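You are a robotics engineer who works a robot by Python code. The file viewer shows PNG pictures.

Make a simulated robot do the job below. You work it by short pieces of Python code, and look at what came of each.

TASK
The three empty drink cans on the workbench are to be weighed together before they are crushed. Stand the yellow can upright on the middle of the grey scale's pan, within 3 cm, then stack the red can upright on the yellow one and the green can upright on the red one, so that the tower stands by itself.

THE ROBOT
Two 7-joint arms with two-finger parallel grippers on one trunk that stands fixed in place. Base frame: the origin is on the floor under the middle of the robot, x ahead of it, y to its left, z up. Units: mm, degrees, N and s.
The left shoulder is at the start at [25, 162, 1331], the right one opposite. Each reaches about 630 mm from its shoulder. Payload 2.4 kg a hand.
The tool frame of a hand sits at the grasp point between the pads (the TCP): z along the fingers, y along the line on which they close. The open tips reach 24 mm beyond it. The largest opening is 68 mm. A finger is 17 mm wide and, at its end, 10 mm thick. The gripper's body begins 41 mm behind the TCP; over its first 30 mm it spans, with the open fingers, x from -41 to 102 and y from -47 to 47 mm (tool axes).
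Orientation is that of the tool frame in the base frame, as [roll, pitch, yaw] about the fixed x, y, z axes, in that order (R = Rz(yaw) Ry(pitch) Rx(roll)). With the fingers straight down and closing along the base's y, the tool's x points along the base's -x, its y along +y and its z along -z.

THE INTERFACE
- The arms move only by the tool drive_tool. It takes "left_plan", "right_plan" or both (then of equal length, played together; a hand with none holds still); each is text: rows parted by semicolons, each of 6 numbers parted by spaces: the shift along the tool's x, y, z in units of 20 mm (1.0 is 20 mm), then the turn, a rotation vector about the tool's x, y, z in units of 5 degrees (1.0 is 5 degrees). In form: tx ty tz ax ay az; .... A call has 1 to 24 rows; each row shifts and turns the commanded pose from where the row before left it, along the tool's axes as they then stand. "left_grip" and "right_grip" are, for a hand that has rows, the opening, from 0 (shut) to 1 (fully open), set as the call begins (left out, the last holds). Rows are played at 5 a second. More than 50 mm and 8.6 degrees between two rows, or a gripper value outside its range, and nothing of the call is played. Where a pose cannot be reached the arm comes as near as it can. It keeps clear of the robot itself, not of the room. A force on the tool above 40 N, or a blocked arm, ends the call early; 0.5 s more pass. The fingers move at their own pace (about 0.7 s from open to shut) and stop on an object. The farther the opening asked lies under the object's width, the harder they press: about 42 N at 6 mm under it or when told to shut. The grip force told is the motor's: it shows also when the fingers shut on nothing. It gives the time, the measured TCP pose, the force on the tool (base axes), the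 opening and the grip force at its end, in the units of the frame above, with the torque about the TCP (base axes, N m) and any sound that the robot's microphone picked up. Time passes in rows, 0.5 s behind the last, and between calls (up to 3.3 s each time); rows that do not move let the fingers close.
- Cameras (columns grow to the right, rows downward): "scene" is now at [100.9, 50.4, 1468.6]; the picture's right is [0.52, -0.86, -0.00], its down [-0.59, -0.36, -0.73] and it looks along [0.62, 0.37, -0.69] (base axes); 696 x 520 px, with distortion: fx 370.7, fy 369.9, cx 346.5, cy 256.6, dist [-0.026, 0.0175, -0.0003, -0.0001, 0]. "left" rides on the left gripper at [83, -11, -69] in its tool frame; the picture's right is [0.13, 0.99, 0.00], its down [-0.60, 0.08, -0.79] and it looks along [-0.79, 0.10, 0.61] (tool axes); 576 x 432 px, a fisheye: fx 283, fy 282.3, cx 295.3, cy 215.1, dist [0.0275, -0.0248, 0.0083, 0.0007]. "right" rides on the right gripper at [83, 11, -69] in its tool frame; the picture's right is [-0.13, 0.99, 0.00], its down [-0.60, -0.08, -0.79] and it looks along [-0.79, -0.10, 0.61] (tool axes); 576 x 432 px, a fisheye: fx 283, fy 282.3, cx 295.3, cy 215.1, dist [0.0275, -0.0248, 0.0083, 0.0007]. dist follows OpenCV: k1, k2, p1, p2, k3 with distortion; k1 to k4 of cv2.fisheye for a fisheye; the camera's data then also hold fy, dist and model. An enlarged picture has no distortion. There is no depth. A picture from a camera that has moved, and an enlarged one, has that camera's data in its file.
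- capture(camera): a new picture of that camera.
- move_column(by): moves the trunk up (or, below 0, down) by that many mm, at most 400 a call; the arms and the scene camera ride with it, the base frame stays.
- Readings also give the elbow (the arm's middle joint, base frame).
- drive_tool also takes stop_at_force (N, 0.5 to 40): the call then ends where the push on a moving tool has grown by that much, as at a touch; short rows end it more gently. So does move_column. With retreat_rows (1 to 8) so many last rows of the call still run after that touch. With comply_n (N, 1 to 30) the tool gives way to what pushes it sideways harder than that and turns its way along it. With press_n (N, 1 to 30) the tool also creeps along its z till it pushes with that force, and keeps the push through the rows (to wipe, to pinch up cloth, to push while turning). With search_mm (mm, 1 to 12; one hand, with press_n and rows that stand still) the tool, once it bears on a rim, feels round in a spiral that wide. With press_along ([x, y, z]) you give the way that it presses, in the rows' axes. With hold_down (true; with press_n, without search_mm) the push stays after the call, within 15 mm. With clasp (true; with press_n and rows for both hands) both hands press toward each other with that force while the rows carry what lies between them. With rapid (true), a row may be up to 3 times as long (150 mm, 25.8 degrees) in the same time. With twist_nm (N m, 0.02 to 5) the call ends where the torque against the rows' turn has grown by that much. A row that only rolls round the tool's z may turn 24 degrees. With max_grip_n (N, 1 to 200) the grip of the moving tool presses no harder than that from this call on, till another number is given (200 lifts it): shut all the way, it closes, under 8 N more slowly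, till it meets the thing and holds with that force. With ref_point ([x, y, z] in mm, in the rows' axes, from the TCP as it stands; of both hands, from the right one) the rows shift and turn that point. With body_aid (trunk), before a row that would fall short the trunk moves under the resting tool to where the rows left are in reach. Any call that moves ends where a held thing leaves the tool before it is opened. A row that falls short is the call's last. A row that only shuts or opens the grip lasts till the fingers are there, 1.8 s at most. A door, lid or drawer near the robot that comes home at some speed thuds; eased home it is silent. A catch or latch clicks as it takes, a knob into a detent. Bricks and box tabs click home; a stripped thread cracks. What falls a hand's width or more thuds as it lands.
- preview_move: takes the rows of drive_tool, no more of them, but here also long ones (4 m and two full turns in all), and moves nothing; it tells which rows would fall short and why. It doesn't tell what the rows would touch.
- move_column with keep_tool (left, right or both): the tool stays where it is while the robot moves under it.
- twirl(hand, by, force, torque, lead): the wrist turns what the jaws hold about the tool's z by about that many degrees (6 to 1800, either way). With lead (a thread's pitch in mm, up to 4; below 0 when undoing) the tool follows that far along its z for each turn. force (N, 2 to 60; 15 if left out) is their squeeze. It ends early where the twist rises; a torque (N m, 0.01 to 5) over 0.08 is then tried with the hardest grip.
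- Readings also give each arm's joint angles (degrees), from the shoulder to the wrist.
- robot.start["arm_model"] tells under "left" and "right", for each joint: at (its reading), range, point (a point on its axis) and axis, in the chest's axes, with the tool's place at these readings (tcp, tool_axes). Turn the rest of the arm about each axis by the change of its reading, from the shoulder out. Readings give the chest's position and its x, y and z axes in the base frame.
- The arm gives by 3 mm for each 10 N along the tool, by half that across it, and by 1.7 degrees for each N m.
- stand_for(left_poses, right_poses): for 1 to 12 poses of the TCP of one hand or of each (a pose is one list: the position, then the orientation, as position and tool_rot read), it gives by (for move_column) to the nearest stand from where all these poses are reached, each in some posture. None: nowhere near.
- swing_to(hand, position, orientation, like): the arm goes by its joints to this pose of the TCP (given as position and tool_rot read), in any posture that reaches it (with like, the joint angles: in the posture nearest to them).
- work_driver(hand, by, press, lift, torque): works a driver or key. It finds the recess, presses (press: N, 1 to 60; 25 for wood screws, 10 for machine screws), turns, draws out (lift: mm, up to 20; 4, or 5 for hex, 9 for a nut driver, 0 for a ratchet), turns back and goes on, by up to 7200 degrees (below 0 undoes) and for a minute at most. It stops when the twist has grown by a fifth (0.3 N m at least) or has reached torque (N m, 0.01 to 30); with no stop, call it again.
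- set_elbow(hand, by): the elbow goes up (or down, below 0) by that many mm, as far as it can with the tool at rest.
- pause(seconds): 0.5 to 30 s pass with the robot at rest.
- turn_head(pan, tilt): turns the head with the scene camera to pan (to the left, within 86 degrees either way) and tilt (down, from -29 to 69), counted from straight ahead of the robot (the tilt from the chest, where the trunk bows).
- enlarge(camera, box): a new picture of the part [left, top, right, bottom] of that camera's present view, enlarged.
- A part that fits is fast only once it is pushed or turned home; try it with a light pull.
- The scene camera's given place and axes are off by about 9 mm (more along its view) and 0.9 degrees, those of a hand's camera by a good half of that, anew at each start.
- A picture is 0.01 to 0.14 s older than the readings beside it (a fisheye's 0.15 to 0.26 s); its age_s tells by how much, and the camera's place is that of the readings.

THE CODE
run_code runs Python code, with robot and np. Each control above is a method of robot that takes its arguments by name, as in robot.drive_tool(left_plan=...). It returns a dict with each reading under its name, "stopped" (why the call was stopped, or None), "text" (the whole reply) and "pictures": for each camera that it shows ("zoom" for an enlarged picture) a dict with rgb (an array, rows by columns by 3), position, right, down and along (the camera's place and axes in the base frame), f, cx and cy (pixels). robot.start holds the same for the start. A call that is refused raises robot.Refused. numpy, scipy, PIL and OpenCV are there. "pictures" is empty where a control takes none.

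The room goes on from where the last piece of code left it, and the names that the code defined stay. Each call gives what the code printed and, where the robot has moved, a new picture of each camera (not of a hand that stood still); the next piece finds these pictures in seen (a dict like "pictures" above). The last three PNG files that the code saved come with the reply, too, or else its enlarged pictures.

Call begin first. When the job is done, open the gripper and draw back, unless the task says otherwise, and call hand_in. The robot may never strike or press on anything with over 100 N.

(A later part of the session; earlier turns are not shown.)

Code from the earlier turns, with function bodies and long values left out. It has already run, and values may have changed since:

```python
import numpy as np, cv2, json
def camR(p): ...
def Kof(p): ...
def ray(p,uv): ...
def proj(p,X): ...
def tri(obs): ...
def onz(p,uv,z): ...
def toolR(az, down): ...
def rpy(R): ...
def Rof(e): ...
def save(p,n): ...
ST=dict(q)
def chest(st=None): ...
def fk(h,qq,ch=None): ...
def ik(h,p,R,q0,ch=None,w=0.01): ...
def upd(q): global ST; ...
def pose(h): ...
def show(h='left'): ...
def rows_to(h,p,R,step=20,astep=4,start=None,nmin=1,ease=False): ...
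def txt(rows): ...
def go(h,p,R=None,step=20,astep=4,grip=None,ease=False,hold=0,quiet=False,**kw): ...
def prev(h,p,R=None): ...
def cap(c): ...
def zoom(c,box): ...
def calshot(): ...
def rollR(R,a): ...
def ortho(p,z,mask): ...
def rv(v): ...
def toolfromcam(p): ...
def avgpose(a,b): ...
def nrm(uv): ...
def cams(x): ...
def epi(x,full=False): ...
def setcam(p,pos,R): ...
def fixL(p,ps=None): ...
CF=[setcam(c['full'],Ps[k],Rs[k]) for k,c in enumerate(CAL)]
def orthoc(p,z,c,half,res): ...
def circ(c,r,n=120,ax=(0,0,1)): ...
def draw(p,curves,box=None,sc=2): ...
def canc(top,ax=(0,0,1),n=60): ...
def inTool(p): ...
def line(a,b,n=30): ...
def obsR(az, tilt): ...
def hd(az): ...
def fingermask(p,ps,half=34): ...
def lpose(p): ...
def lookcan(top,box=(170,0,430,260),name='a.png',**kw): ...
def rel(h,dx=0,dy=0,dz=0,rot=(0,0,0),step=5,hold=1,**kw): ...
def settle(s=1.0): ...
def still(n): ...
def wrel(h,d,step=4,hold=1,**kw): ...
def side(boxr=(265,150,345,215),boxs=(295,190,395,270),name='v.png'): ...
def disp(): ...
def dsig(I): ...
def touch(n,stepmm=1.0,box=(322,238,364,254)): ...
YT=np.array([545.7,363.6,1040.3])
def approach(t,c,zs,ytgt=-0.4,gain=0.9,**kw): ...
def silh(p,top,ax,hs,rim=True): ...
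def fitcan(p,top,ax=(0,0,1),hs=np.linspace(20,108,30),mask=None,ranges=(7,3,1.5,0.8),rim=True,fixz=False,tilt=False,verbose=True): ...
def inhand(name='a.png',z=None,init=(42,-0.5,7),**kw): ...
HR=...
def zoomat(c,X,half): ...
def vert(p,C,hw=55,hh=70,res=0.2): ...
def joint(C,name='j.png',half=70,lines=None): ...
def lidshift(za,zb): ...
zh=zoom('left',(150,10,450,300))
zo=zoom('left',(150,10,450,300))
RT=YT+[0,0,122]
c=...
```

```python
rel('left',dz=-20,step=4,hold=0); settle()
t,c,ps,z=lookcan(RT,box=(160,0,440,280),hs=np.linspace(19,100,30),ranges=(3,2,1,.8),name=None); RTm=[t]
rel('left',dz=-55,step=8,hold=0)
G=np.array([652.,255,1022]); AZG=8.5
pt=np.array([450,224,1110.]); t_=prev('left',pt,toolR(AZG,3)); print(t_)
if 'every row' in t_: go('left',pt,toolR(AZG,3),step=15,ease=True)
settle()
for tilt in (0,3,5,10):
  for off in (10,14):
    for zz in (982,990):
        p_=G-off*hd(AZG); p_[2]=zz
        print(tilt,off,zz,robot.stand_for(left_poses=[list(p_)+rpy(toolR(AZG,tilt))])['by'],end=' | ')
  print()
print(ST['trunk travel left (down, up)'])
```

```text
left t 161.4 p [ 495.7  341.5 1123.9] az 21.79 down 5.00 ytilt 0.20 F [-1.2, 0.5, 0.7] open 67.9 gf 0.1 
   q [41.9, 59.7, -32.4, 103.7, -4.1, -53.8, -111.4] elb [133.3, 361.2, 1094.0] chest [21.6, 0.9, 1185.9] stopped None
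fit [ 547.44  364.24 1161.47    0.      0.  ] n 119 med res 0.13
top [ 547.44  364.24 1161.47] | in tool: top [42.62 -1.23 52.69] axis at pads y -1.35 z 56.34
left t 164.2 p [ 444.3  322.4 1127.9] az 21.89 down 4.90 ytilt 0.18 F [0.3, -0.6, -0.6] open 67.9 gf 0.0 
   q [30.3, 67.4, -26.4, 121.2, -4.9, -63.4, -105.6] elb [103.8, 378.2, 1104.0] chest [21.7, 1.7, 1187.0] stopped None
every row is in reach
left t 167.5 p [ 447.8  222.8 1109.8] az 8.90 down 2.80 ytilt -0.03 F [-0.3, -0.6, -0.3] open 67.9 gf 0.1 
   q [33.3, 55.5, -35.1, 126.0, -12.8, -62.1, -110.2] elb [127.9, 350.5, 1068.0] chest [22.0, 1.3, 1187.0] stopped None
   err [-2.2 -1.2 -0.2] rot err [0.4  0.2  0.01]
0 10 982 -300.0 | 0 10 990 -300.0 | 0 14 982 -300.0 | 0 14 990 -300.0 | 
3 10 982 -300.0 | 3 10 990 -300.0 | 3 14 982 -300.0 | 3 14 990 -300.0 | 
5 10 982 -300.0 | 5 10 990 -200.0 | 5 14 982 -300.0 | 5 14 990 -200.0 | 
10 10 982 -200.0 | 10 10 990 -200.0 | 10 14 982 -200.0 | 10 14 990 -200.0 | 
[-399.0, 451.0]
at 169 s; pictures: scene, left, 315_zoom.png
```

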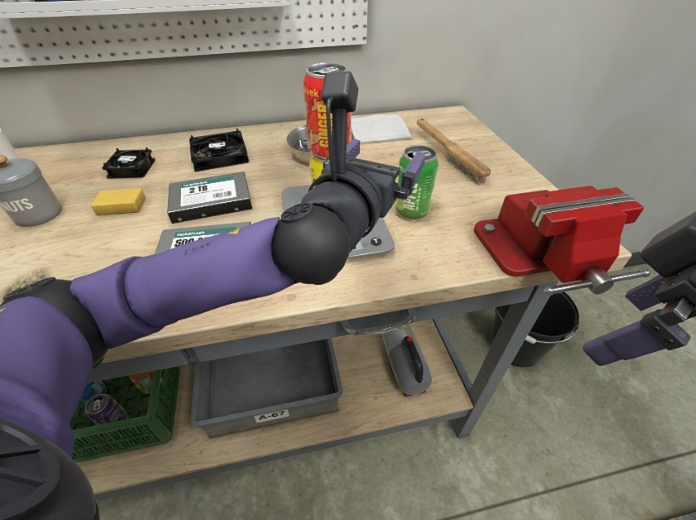

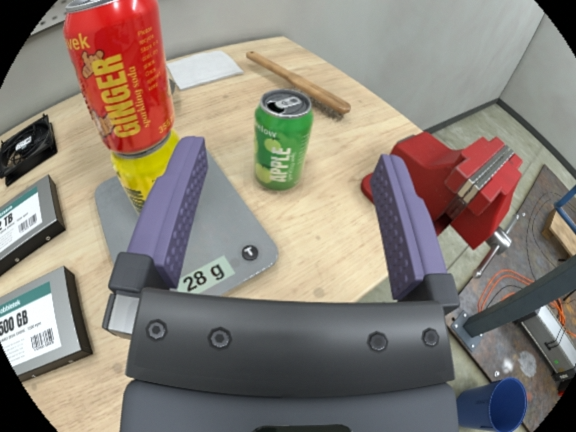

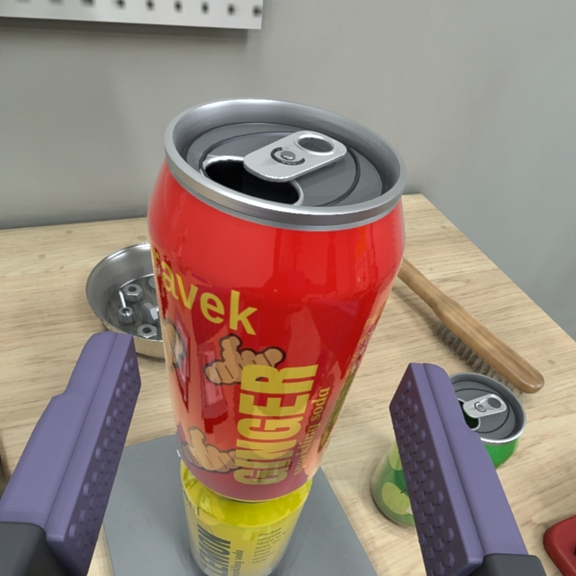

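```python
RT=np.array([546.8,364,1161.2])
E0=onz(CF[8],(100,270),899.5); E1=onz(CF[8],(470,231),899.5); print('bench edge',E0,E1)
en=np.array([(E1-E0)[1],-(E1-E0)[0],0]); en/=np.linalg.norm(en); en*=np.sign(en@(np.zeros(3)-E0))
def clear(h='left'):
    J_=fk(h,ST[h+'_joint angles'])[2]; pts=np.linspace(J_[3],J_[5],6)
    print(' shoulder',J_[1],'forearm (out of edge, above bench):',[(int(en@(p-E0)),int(p[2]-900)) for p in pts])
clear()
for i in range(2):
    q=upd(robot.move_column(by=-100,keep_tool='left')); show(); show('right'); print(ST['chest axes'][0],ST['trunk travel left (down, up)']); clear()
    if 'out of reach' in q['text'] or q['stopped']: print(q['text']); break
```

```text
bench edge [163.08 468.69 899.5 ] [547.54  81.84 899.5 ]
 shoulder [  37.11  160.9  1186.43] forearm (out of edge, above bench): [(108, 168), (108, 178), (108, 189), (107, 199), (107, 209), (107, 220)]
left t 170.6 p [ 447.9  222.7 1110. ] az 8.70 down 2.90 ytilt -0.02 F [1.2, -0.2, -0.1] open 67.9 gf 0.1 
   q [55.3, 56.5, -30.2, 131.5, 10.3, -75.8, -123.3] elb [168.7, 354.1, 1004.1] chest [33.3, 0.2, 1085.6] stopped None
right t 170.6 p [370.9 -40.2 998.8] az 72.71 down 70.00 ytilt -0.09 F [0.7, 0.1, -0.8] open 67.9 gf 0.0 
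   q [77.6, 27.5, -46.9, 107.3, 82.2, -106.6, -2.4] elb [261.7, -258.2, 1026.6] chest [33.3, 0.2, 1085.6] stopped None
[0.9928, -0.0001, -0.1201] [-299.0, 551.0]
 shoulder [  48.37  159.8  1084.24] forearm (out of edge, above bench): [(76, 106), (83, 129), (89, 152), (96, 175), (103, 197), (109, 220)]
left t 172.7 p [ 449.7  224.2 1111.2] az 8.70 down 2.90 ytilt -0.03 F [0.1, 0.3, -0.1] open 67.9 gf 0.0 
   q [82.7, 50.2, -27.3, 126.0, 26.4, -90.1, -135.5] elb [226.9, 336.0, 956.0] chest [50.3, 0.2, 988.0] stopped None
right t 172.7 p [370.4 -39.8 900.3] az 72.71 down 70.00 ytilt -0.09 F [-0.1, 0.2, -1.1] open 67.9 gf 0.1 
   q [79.5, 27.9, -45.0, 112.9, 82.6, -108.3, 1.7] elb [276.2, -255.5, 922.2] chest [50.3, 0.2, 988.0] stopped None
[0.9819, -0.0002, -0.1895] [-199.0, 651.0]
 shoulder [ 65.26 159.8  985.6 ] forearm (out of edge, above bench): [(48, 57), (60, 90), (73, 123), (85, 156), (98, 189), (110, 221)]
at 173 s; pictures: scene, right
```

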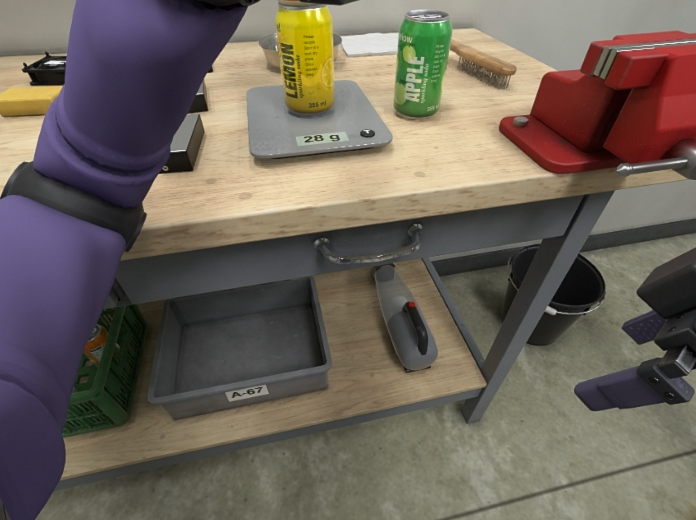

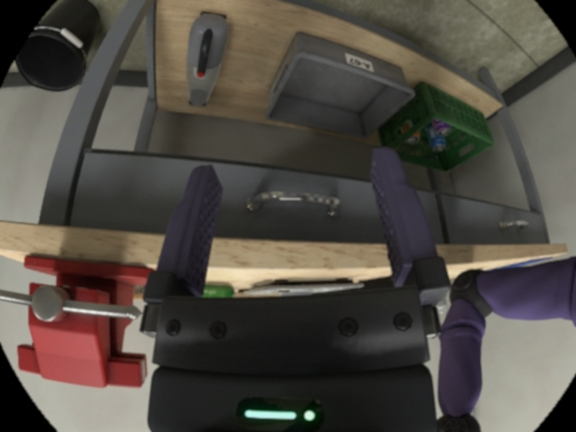

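```python
q=upd(robot.set_elbow(hand='left',by=100)); show(); clear()
q=upd(robot.turn_head(pan=25,tilt=12))
for tilt in (3,5,8):
    p_=G-10*hd(AZG); p_[2]=983
    print(tilt,prev('left',p_,toolR(AZG,tilt)))
    x,e=ik('left',p_,toolR(AZG,tilt),np.array(ST['left_joint angles'])); print(x,e,fk('left',x)[2][3])
```

```text
left t 174.4 p [ 449.1  224.1 1110.2] az 8.30 down 2.80 ytilt -0.03 F [-0.6, 0.3, -0.6] open 67.9 gf 0.2 
   q [136.0, 67.4, -93.4, 125.8, 36.7, -71.7, -107.0] elb [162.0, 375.2, 1049.0] chest [51.0, 0.2, 987.2] stopped None
 shoulder [ 65.97 159.8  984.78] forearm (out of edge, above bench): [(70, 150), (77, 164), (85, 178), (93, 192), (100, 206), (108, 220)]
3 every row is in reach
[104.08  40.15 -94.63  63.97   7.27 -32.23 -92.64] 0.006555961250210149 [265.47 293.96 994.42]
5 every row is in reach
[105.42  39.96 -95.7   63.66  12.51 -32.23 -96.38] 0.0060724299646922894 [265.64 293.33 998.62]
8 every row is in reach
[ 107.38   39.51  -97.29   62.88   20.42  -32.34 -102.05] 0.005694755732461068 [ 266.12  291.82 1004.85]
at 176 s; pictures: scene
```

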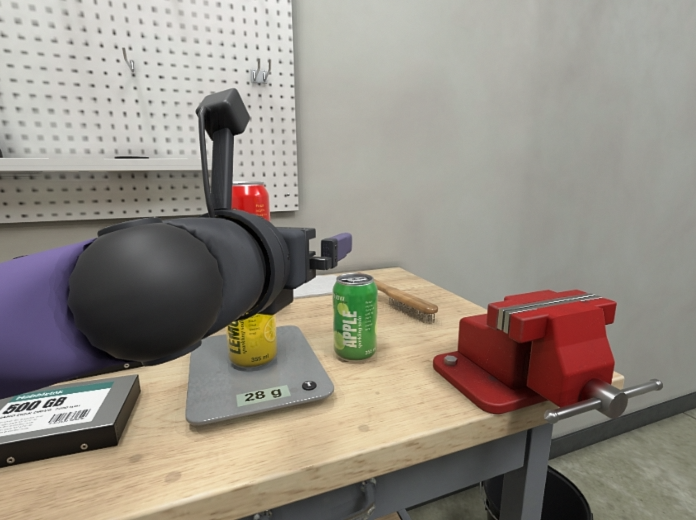

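```python
p_=G-160*hd(AZG); p_[2]=1040
go('left',p_,toolR(AZG,4.7),step=15,ease=True); clear()
if ST['left_elbow'][2]>985:
    p_=G-100*hd(AZG); p_[2]=992
    go('left',p_,toolR(AZG,4.7),step=12,ease=True); clear()
settle()
t,c,ps,z=lookcan(G,box=(160,0,440,280),hs=np.linspace(19,100,30))
```

```text
left t 178.1 p [ 494.3  230.7 1037.9] az 8.80 down 4.90 ytilt 0.05 F [-0.1, -0.7, -0.3] open 67.9 gf 0.0 
   q [125.1, 65.8, -101.0, 120.9, 21.9, -64.1, -97.5] elb [178.7, 371.4, 1033.1] chest [51.8, 0.3, 988.3] stopped None
   err [ 0.54 -0.65 -2.1 ] rot err [ 0.3  -0.2  -0.08]
 shoulder [ 66.77 159.9  985.89] forearm (out of edge, above bench): [(59, 131), (61, 136), (64, 141), (66, 146), (68, 151), (71, 156)]
left t 180.6 p [553.8 239.9 993.2] az 8.10 down 4.70 ytilt -0.00 F [0.4, -0.1, 0.4] open 67.9 gf 0.1 
   q [114.6, 58.7, -102.4, 104.3, 10.8, -53.0, -90.6] elb [207.3, 354.4, 1017.2] chest [52.1, 0.3, 988.3] stopped None
   err [ 0.7  -0.32  1.2 ] rot err [-0.4  -0.    0.03]
 shoulder [ 67.07 159.9  985.89] forearm (out of edge, above bench): [(49, 115), (43, 114), (38, 113), (32, 112), (27, 111), (21, 110)]
fit [ 654.38  254.45 1021.14    0.      0.  ] n 120 med res 0.15
top [ 654.38  254.45 1021.14] | in tool: top [35.65  1.14 99.51] axis at pads y 1.16 z 102.43
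at 182 s; pictures: scene, left, a.png
```

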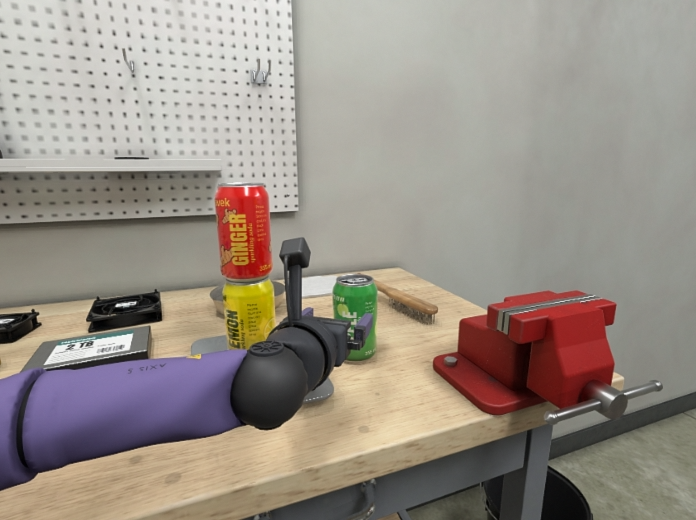

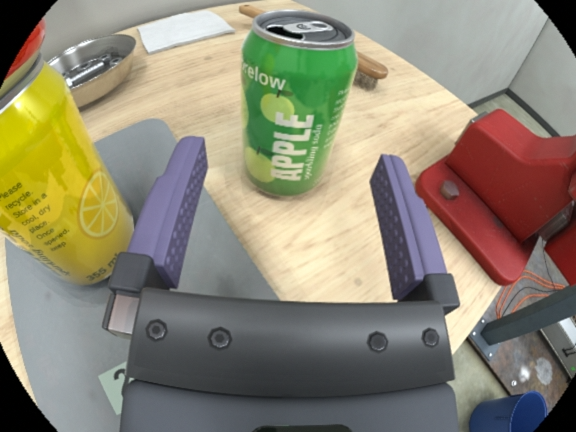

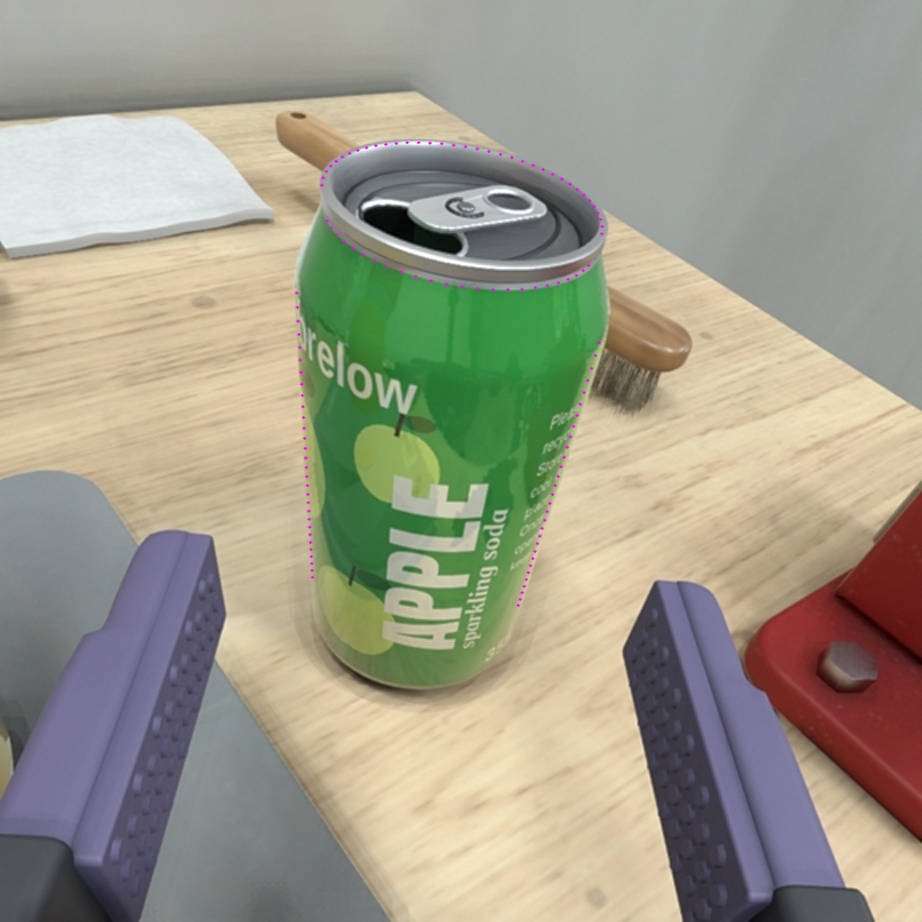

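```python
rel('left',dx=-3,dz=8,step=4,hold=0); c=c-np.array([0,0,8])
t,c=approach(t,c,[62,43],gain=0.7); clear()
```

```text
left t 182.6 p [562.2 242.1 990.5] az 8.30 down 4.80 ytilt 0.04 F [0.4, 0.5, 0.7] open 67.9 gf 0.1 
   q [113.6, 57.2, -102.3, 101.3, 10.1, -51.5, -90.1] elb [214.2, 347.0, 1012.2] chest [52.1, 0.2, 988.3] stopped None
left t 184.3 p [594.9 245.8 988.3] az 8.30 down 4.80 ytilt 0.02 F [-0.1, -0.1, -0.2] open 67.9 gf 0.1 
   q [111.8, 51.4, -101.9, 89.4, 10.3, -45.4, -90.2] elb [230.8, 332.2, 1012.2] chest [51.5, -0.3, 988.2] stopped None
fit [ 654.76  254.61 1021.3     0.      0.  ] n 116 med res 0.19
top [ 654.76  254.61 1021.3 ] | in tool: top [38.49  0.   58.95] axis at pads y 0.01 z 62.14
left t 186.5 p [612.7 248.8 986.5] az 8.40 down 4.60 ytilt 0.01 F [0.5, 1.0, -0.1] open 67.9 gf 0.0 
   q [110.7, 47.5, -101.6, 81.3, 10.5, -41.3, -90.4] elb [243.6, 319.9, 1009.6] chest [51.6, -0.4, 988.2] stopped None
fit [ 650.75  254.91 1022.92    0.      0.  ] n 116 med res 0.15
top [ 650.75  254.91 1022.92] | in tool: top [39.26 -1.1  35.72] axis at pads y -1.10 z 38.93
can differs; stop
 shoulder [ 66.47 159.2  985.8 ] forearm (out of edge, above bench): [(47, 112), (33, 110), (19, 108), (4, 106), (-9, 104), (-24, 103)]
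at 187 s; pictures: scene, left, a.png
```

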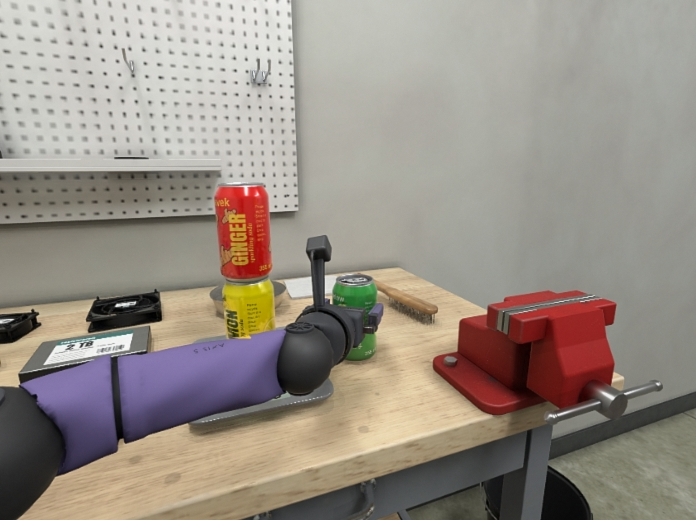

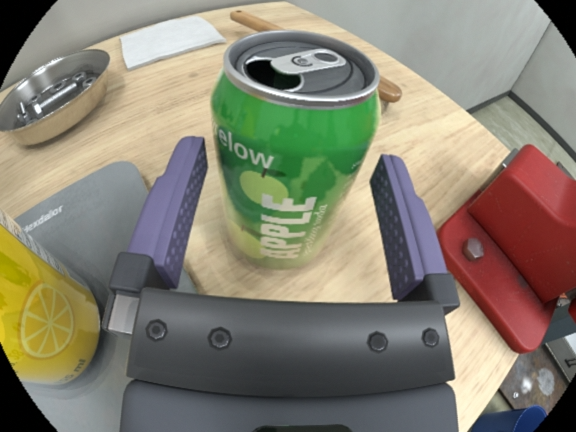

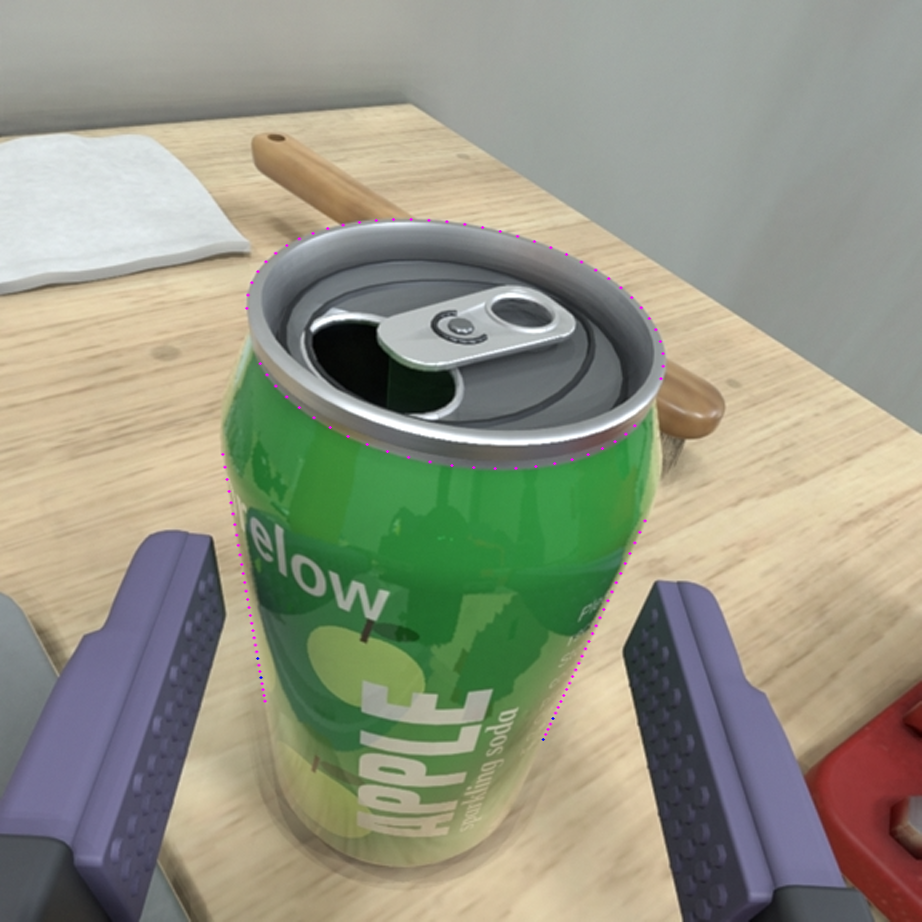

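```python
t,c=approach(t,c,[31,23],ytgt=-0.3,gain=0.7); clear()
```

```text
left t 188.6 p [620.3 250.4 984.7] az 8.60 down 4.70 ytilt 0.02 F [-0.6, 0.4, -0.3] open 67.9 gf 0.1 
   q [110.1, 45.8, -101.5, 77.6, 10.6, -39.2, -90.4] elb [249.5, 317.0, 1008.5] chest [51.5, -0.3, 988.2] stopped None
fit [ 649.62  255.42 1022.49    0.      0.  ] n 85 med res 0.05
top [ 649.62  255.42 1022.49] | in tool: top [39.88 -0.57 26.62] axis at pads y -0.57 z 29.87
left t 190.7 p [626.9 249.6 986.3] az 8.40 down 4.80 ytilt 0.01 F [0.8, 0.2, 0.7] open 67.9 gf 0.0 
   q [109.7, 44.3, -101.5, 74.5, 10.8, -37.6, -90.6] elb [254.2, 311.3, 1009.0] chest [51.7, -0.4, 988.2] stopped None
fit [ 649.99  254.31 1023.82    0.      0.  ] n 79 med res 0.04
top [ 649.99  254.31 1023.82] | in tool: top [39.7  -0.78 20.08] axis at pads y -0.80 z 23.35
 shoulder [ 66.57 159.2  985.81] forearm (out of edge, above bench): [(48, 110), (31, 108), (14, 106), (-2, 104), (-19, 102), (-36, 100)]
at 192 s; pictures: scene, left, a.png
```

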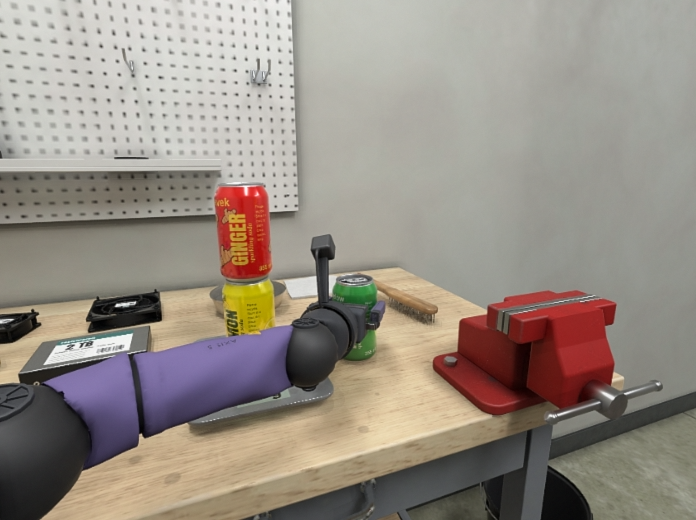

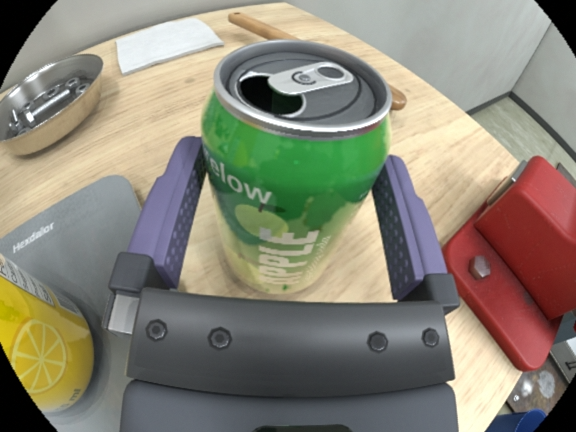

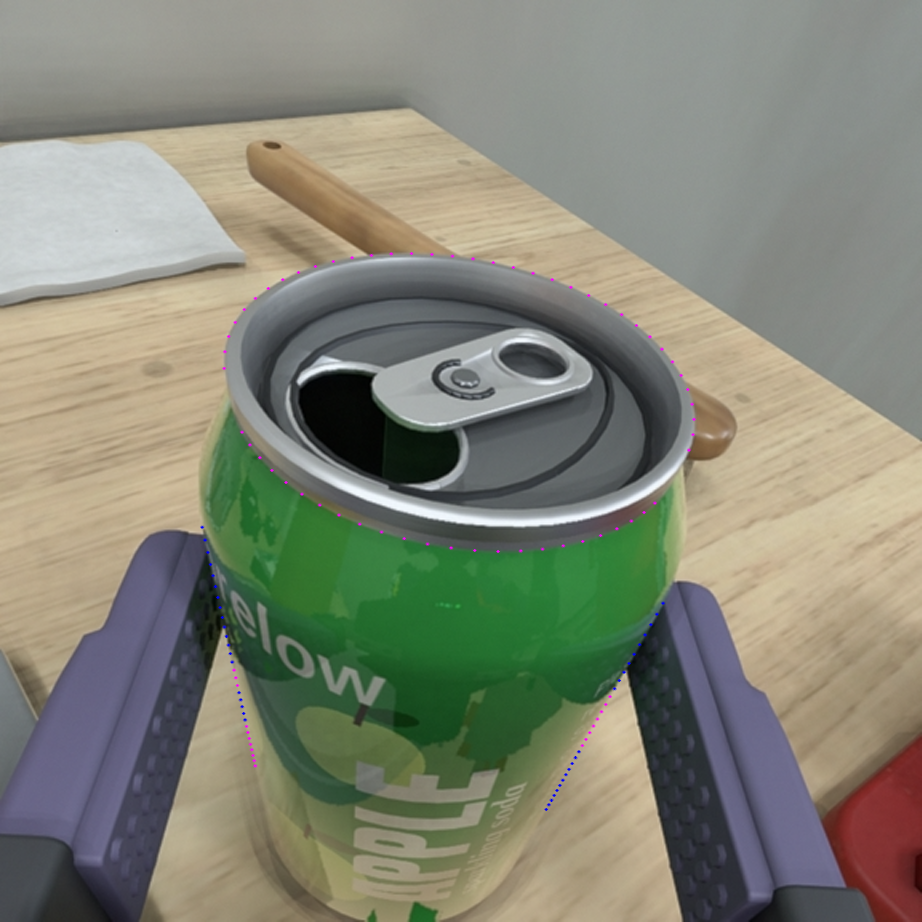

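```python
rel('left',dy=-0.5,dz=13,step=2); settle()
h=inhand(init=(39.7,-0.3,7))
if abs(h[1])<1.6 and 3<h[2]<11:
    q=upd(robot.drive_tool(left_plan=still(8),left_grip=0,max_grip_n=4)); settle(); show()
    HG=inhand(init=h); PG_G=pose('left'); zG=zoom('left',(150,10,450,300)); UPG=PG_G[1].T@[0,0,1]
```

```text
left t 193.5 p [640.1 254.7 984.1] az 8.40 down 4.70 ytilt 0.02 F [-0.9, -0.4, -0.2] open 67.9 gf 0.2 
   q [108.9, 41.4, -101.4, 67.9, 11.2, -34.0, -90.9] elb [260.5, 300.3, 1007.4] chest [51.7, -0.4, 988.2] stopped None
fit [40.29  0.44  6.88  0.    0.  ] n 82 med res 0.04
left t 197.6 p [640.  254.4 983.9] az 8.30 down 4.40 ytilt -0.03 F [0.5, 0.3, 1.4] open 64.8 gf 5.4 
   q [108.6, 41.4, -101.1, 68.0, 10.4, -34.1, -90.5] elb [259.3, 302.4, 1010.4] chest [51.5, -0.5, 988.2] stopped None
fit [39.42 -0.51  7.51  0.    0.  ] n 89 med res 0.20
at 198 s; pictures: scene, left, a.png
```

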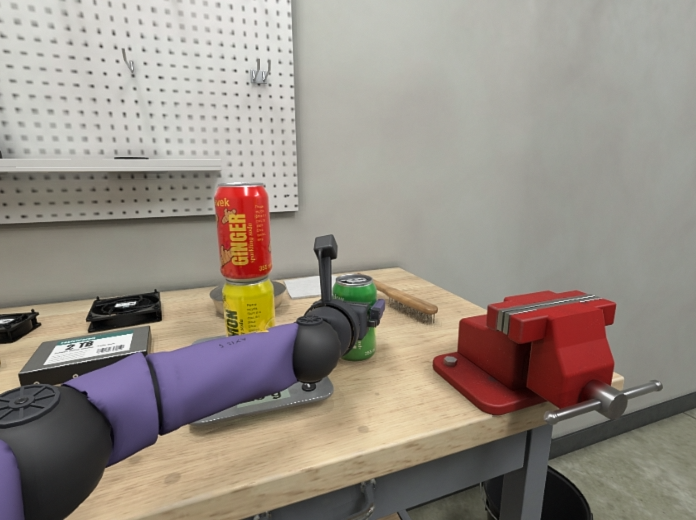

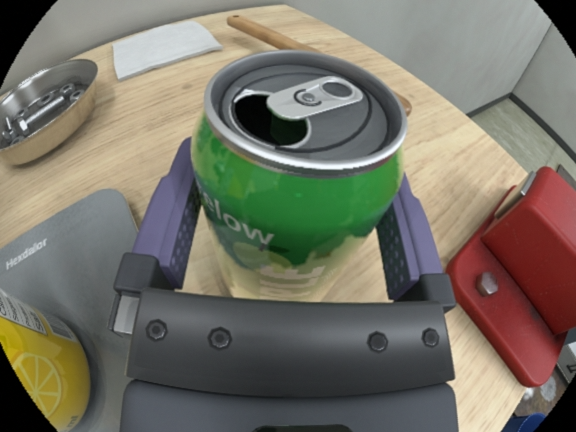

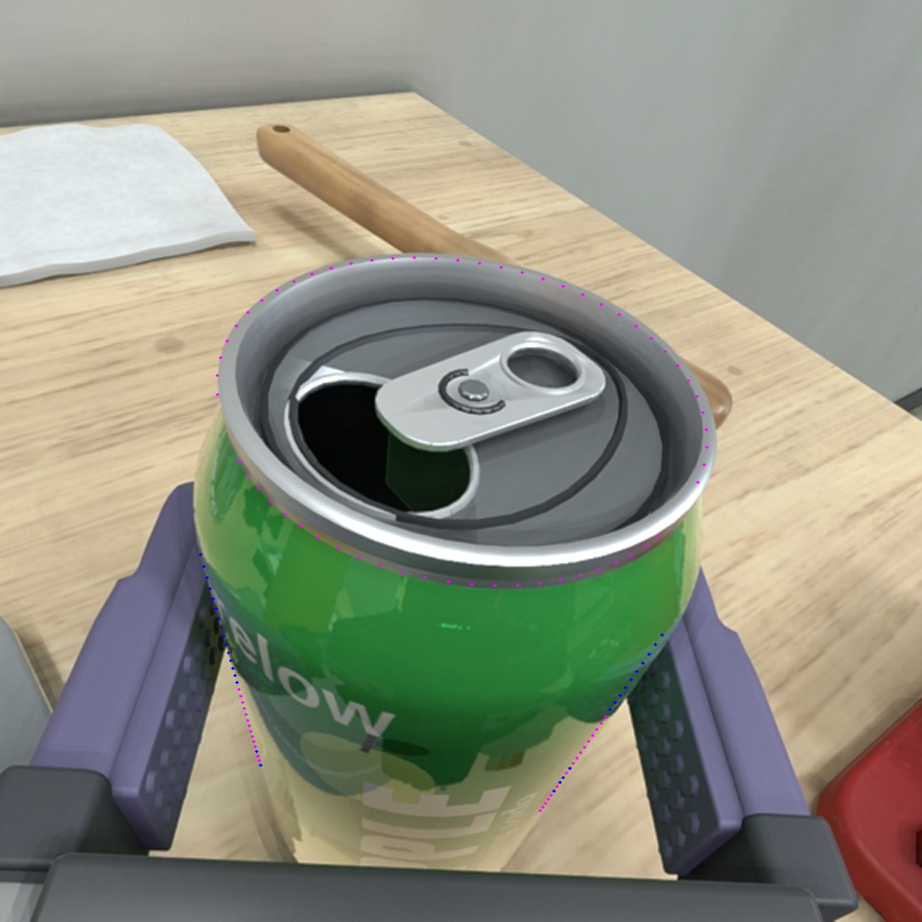

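```python
pg,Rg=pose('left')
go('left',pg+[0,-4,70],Rg,step=10,ease=True)
pt=np.array([520,195,1075.]); Rt=toolR(6,4.6)
t_=prev('left',pt,Rt); print(t_)
if 'every row' in t_: go('left',pt,Rt,step=14,ease=True)
clear(); settle(); lidshift(zG,zoom('left',(150,10,450,300)))
```

```text
left t 201.2 p [ 640.7  249.5 1052.9] az 8.60 down 4.40 ytilt -0.02 F [-0.5, 0.5, 1.1] open 64.8 gf 4.9 
   q [119.8, 38.2, -104.3, 63.8, 28.9, -33.8, -104.7] elb [261.1, 290.6, 1044.8] chest [51.7, -0.4, 988.2] stopped None
   err [ 0.7 -0.9 -1. ] rot err [ 0.3  -0.   -0.03]
every row is in reach
left t 205.2 p [ 518.8  194.  1075.2] az 5.81 down 5.10 ytilt -0.12 F [0.3, -0.1, -0.6] open 64.8 gf 6.0 
   q [132.4, 54.9, -103.6, 111.3, 29.7, -61.8, -98.8] elb [204.2, 343.0, 1065.2] chest [52.0, 1.9, 988.7] stopped None
   err [-1.2 -1.   0.2] rot err [-0.19 -0.5   0.13]
 shoulder [ 66.96 161.5  986.31] forearm (out of edge, above bench): [(59, 164), (62, 170), (64, 176), (67, 182), (70, 188), (73, 194)]
lid shift px 0 0 ~mm 0.00 0.00 score 0.99
at 206 s; pictures: scene, left, 378_zoom.png
```

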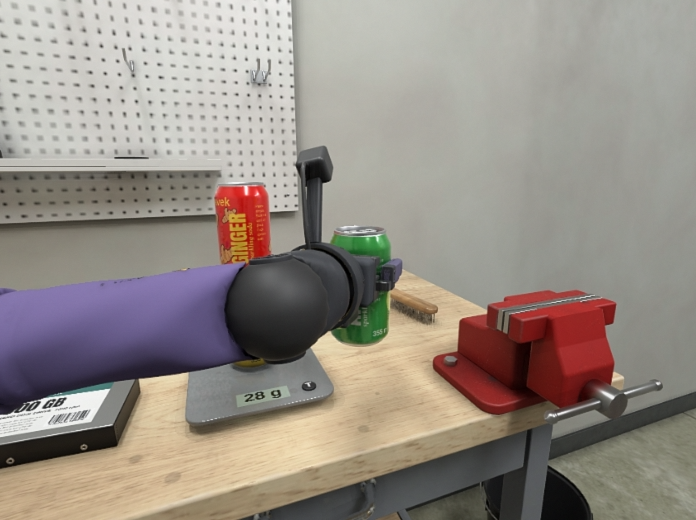

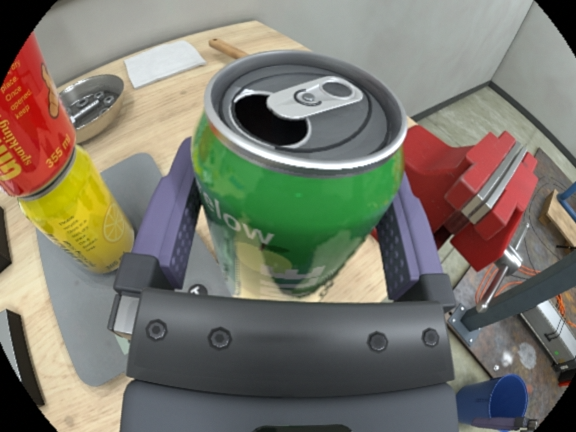

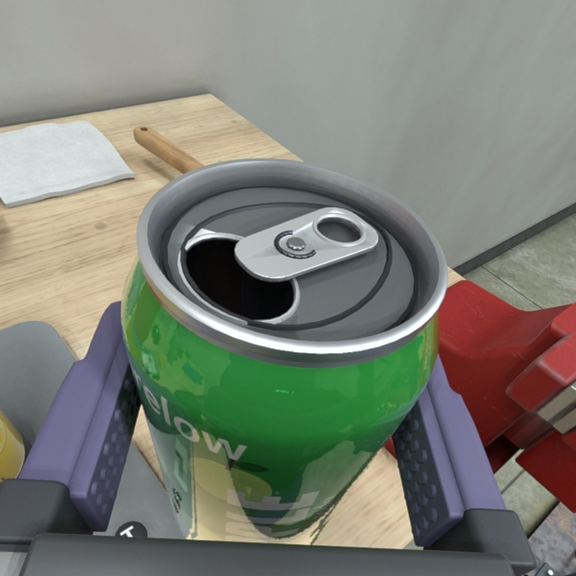

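```python
if ST['left_position'][0]<540 and ST['left_position'][1]<215 and ST['left_opening']>60:
    q=upd(robot.move_column(by=210)); show(); show('right')
    if not q['stopped'] and 'out of reach' not in q['text']:
        q=upd(robot.move_column(by=90,keep_tool='left')); show(); show('right')
    print(q['text'])
    q=upd(robot.turn_head(pan=33,tilt=38)); settle(); lidshift(zG,zoom('left',(150,10,450,300)))
```

```text
left t 209.3 p [ 519.1  196.1 1283.7] az 5.71 down 4.69 ytilt -0.26 F [0.4, -1.0, 0.4] open 64.8 gf 5.6 
   q [103.1, 50.4, -78.3, 101.7, 25.1, -62.5, -112.5] elb [203.9, 329.5, 1229.8] chest [20.0, 1.5, 1197.2] stopped None
right t 209.3 p [ 370.1  -40.6 1109.3] az 73.29 down 70.00 ytilt 0.09 F [0.1, 1.2, 0.2] open 67.9 gf 0.0 
   q [74.3, 26.3, -46.7, 103.2, 80.5, -106.4, -5.7] elb [252.4, -254.2, 1139.3] chest [20.0, 1.5, 1197.2] stopped None
left t 211.2 p [ 519.7  194.3 1286.5] az 5.80 down 5.10 ytilt -0.05 F [-0.2, 0.3, 0.1] open 64.8 gf 4.9 
   q [88.8, 52.2, -82.1, 104.9, 8.9, -59.4, -99.8] elb [195.7, 335.1, 1281.1] chest [13.3, 1.0, 1284.5] stopped None
right t 211.2 p [ 370.2  -40.  1198.3] az 73.00 down 70.00 ytilt 0.00 F [-0.6, -0.2, 0.7] open 67.9 gf 0.1 
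   q [72.6, 25.0, -45.9, 100.8, 79.2, -107.1, -7.4] elb [244.1, -246.2, 1231.7] chest [13.3, 1.0, 1284.5] stopped None
clock: 211.2
left_position: [519.7, 194.3, 1286.5]
left_tool_rot: [-179.4, -84.9, 5.2]
left_contact_force: [-0.2, 0.3, 0.1]
left_ft_torque: [-0.01, 0.01, 0.02]
left_opening: 64.8
left_grip_force: 4.9
left_joint angles: [88.8, 52.2, -82.1, 104.9, 8.9, -59.4, -99.8]
left_elbow: [195.7, 335.1, 1281.1]
right_position: [370.2, -40.0, 1198.3]
right_tool_rot: [180.0, 20.0, -107.0]
right_contact_force: [-0.6, -0.2, 0.7]
right_ft_torque: [0.0, 0.01, -0.01]
right_opening: 67.9
right_grip_force: 0.1
right_joint angles: [72.6, 25.0, -45.9, 100.8, 79.2, -107.1, -7.4]
right_elbow: [244.1, -246.2, 1231.7]
trunk travel left (down, up): [-499.0, 351.0]
chest position: [13.3, 1.0, 1284.5]
chest axes: [[0.9994, 0.0, -0.0354], [0.0, 1.0, -0.0008], [0.0354, 0.0008, 0.9994]]
head pan, tilt: [24.9, 12.1]
lid shift px 0 0 ~mm 0.00 0.00 score 0.99
at 214 s; pictures: scene, right, left, 384_zoom.png
```

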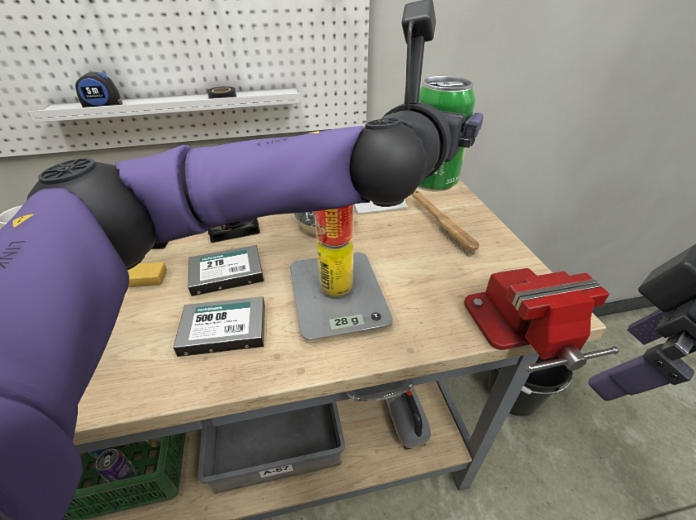

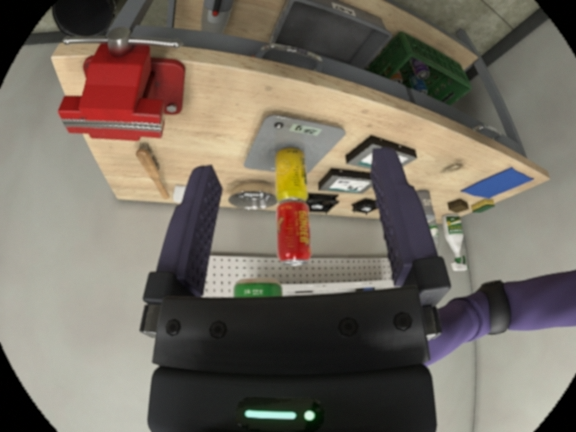

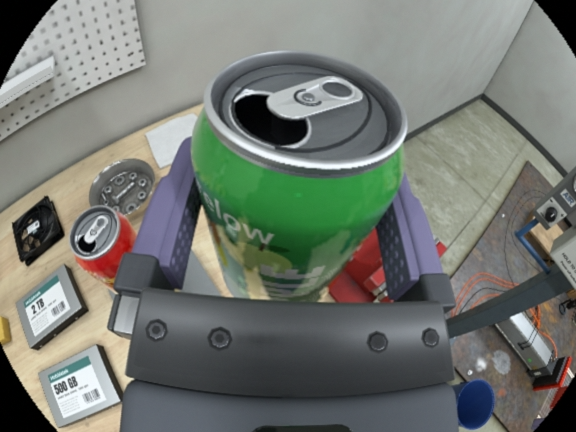

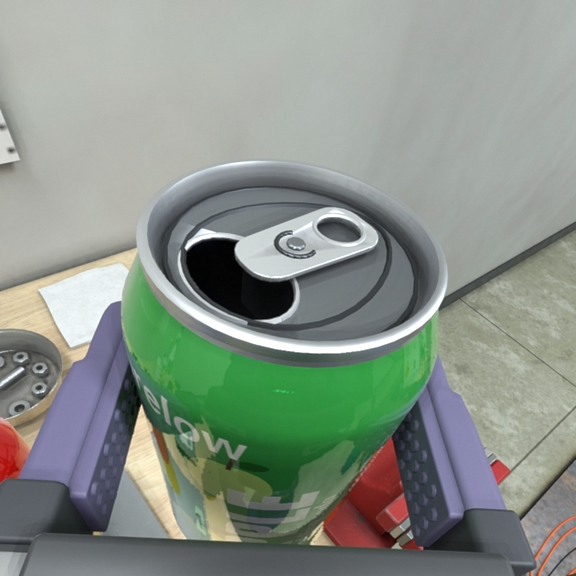

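```python
wrel('right',(0,0,25),step=8)
pt=np.array([536.9,359.5,1274.]); Rt=toolR(21.7,4.5)
t_=prev('left',pt,Rt); print(t_)
if 'every row' in t_: go('left',pt,Rt,step=12,ease=True)
settle(); show(); lidshift(zG,zoom('left',(150,10,450,300)))
JJ=joint(RT+[0,0,10],half=85)
```

```text
right t 214.8 p [ 368.5  -40.8 1224.3] az 73.00 down 70.00 ytilt 0.00 F [0.0, 0.4, 0.4] open 67.9 gf 0.1 
   q [80.1, 27.2, -50.7, 98.8, 85.7, -104.7, -6.1] elb [247.2, -253.3, 1258.7] chest [14.4, 1.2, 1289.1] stopped None
every row is in reach
left t 220.2 p [ 539.   358.5 1273.6] az 21.60 down 4.30 ytilt -0.10 F [0.2, 0.6, 0.0] open 64.8 gf 4.9 
   q [85.0, 61.3, -80.2, 85.0, 5.7, -45.5, -99.2] elb [165.0, 361.7, 1275.2] chest [12.6, 1.8, 1288.6] stopped None
   err [ 2.1 -1.  -0.4] rot err [-0.1   0.2   0.11]
left t 221.2 p [ 539.1  358.5 1273.5] az 21.60 down 4.30 ytilt -0.09 F [-0.1, 0.4, -0.2] open 64.8 gf 4.9 
   q [84.9, 61.3, -80.1, 85.0, 5.7, -45.5, -99.1] elb [165.0, 361.7, 1275.2] chest [12.6, 1.8, 1288.6] stopped None
lid shift px 0 0 ~mm 0.00 0.00 score 0.99
at 221 s; pictures: scene, right, left, j.png
```

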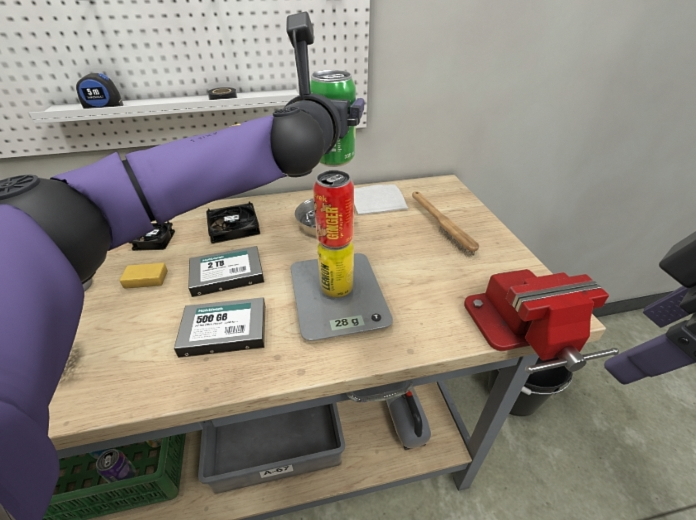

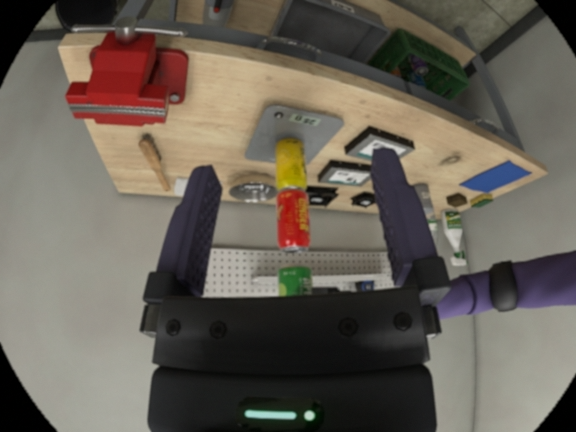

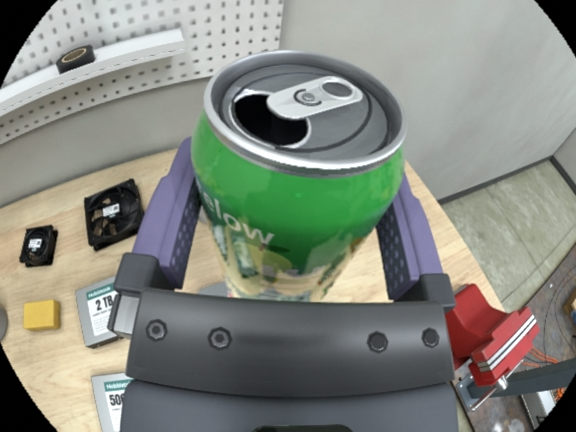

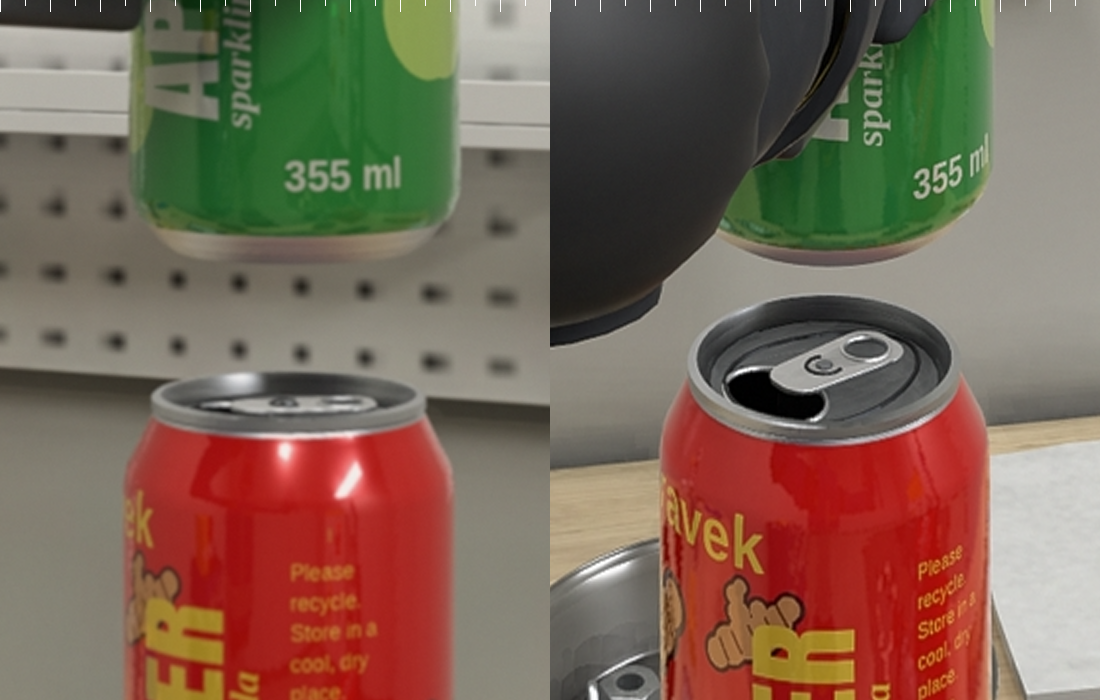

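```python
wrel('left',(-0.8,0.5,-23),step=3); q=settle(); show()
JJ=joint(RT)
```

```text
left t 223.2 p [ 536.8  361.1 1249.7] az 21.50 down 4.30 ytilt -0.07 F [-0.2, 0.2, 1.0] open 64.8 gf 5.5 
   q [81.1, 61.5, -79.9, 85.0, 0.8, -44.8, -94.4] elb [164.2, 361.9, 1272.1] chest [12.6, 1.8, 1288.6] stopped None
left t 224.2 p [ 536.7  361.2 1249.8] az 21.60 down 4.40 ytilt -0.08 F [-0.7, 0.1, 0.2] open 64.8 gf 5.1 
   q [81.1, 61.5, -79.9, 85.0, 0.9, -44.8, -94.5] elb [164.2, 361.9, 1272.1] chest [12.6, 1.8, 1288.6] stopped None
at 224 s; pictures: scene, left, j.png
```

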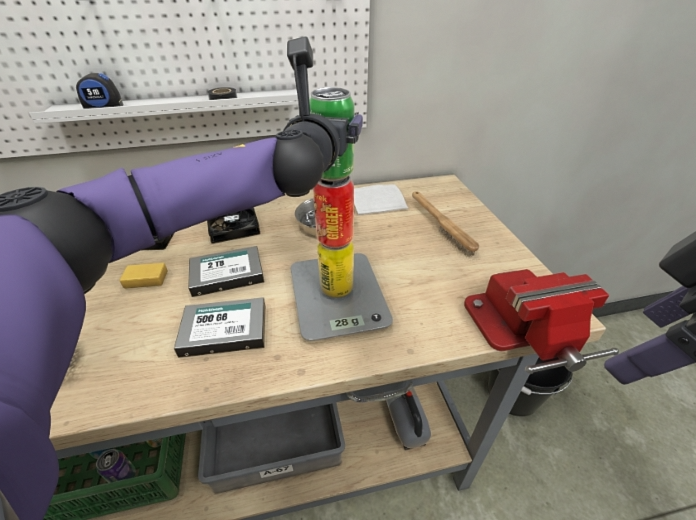

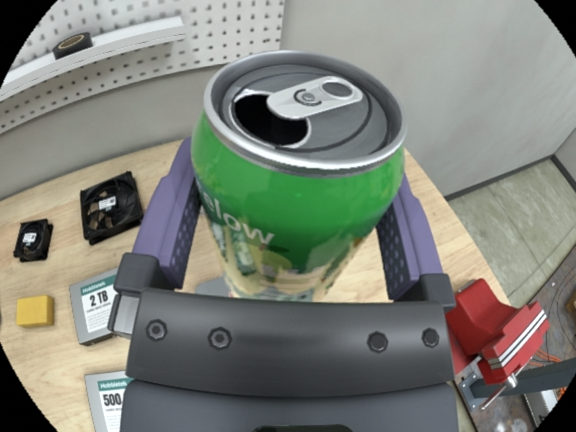

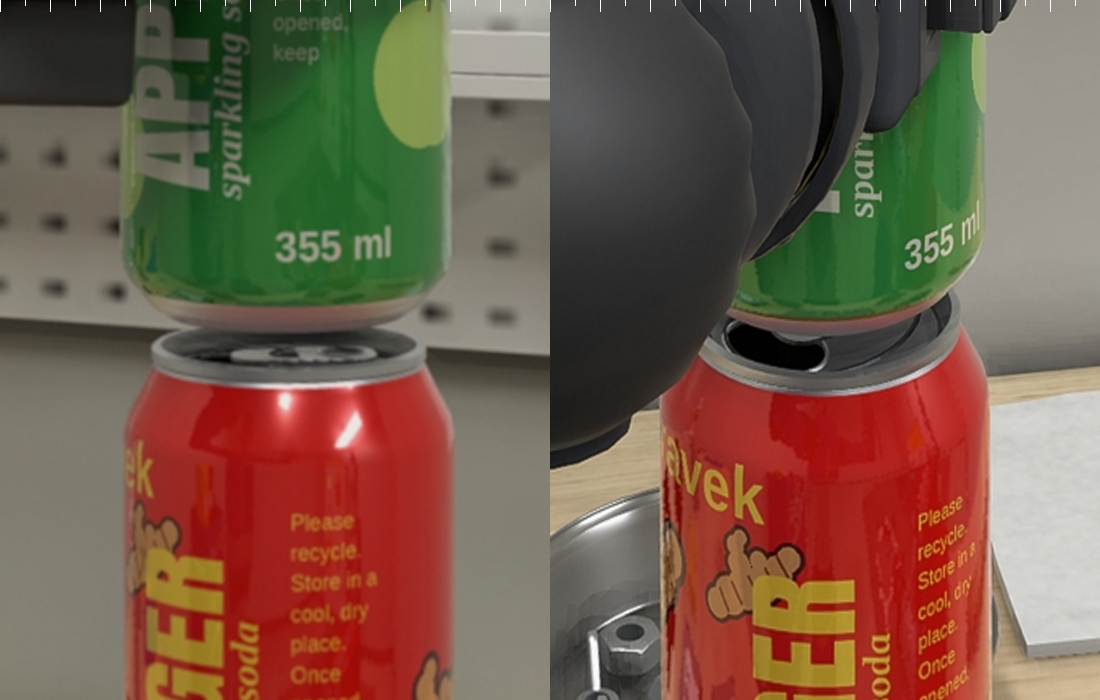

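```python
wrel('left',(0.4,-0.45,-4.5),step=1.5); q=settle(); show(); print(q['left_mean force'])
JJ=joint(RT)
```

```text
left t 225.2 p [ 535.1  360.1 1246. ] az 21.40 down 4.20 ytilt -0.05 F [0.3, -0.1, -0.1] open 64.8 gf 4.7 
   q [80.3, 61.4, -79.9, 85.0, -0.1, -44.7, -93.5] elb [163.6, 361.1, 1265.7] chest [12.6, 1.8, 1288.6] stopped None
left t 226.2 p [ 535.   360.1 1246.1] az 21.40 down 4.40 ytilt -0.08 F [-0.5, -0.1, 0.0] open 64.8 gf 5.2 
   q [80.3, 61.4, -79.9, 85.0, -0.1, -44.7, -93.6] elb [163.6, 361.1, 1265.7] chest [12.6, 1.8, 1288.6] stopped None
[-0.05, -0.06, -0.31]
at 226 s; pictures: scene, left, j.png
```

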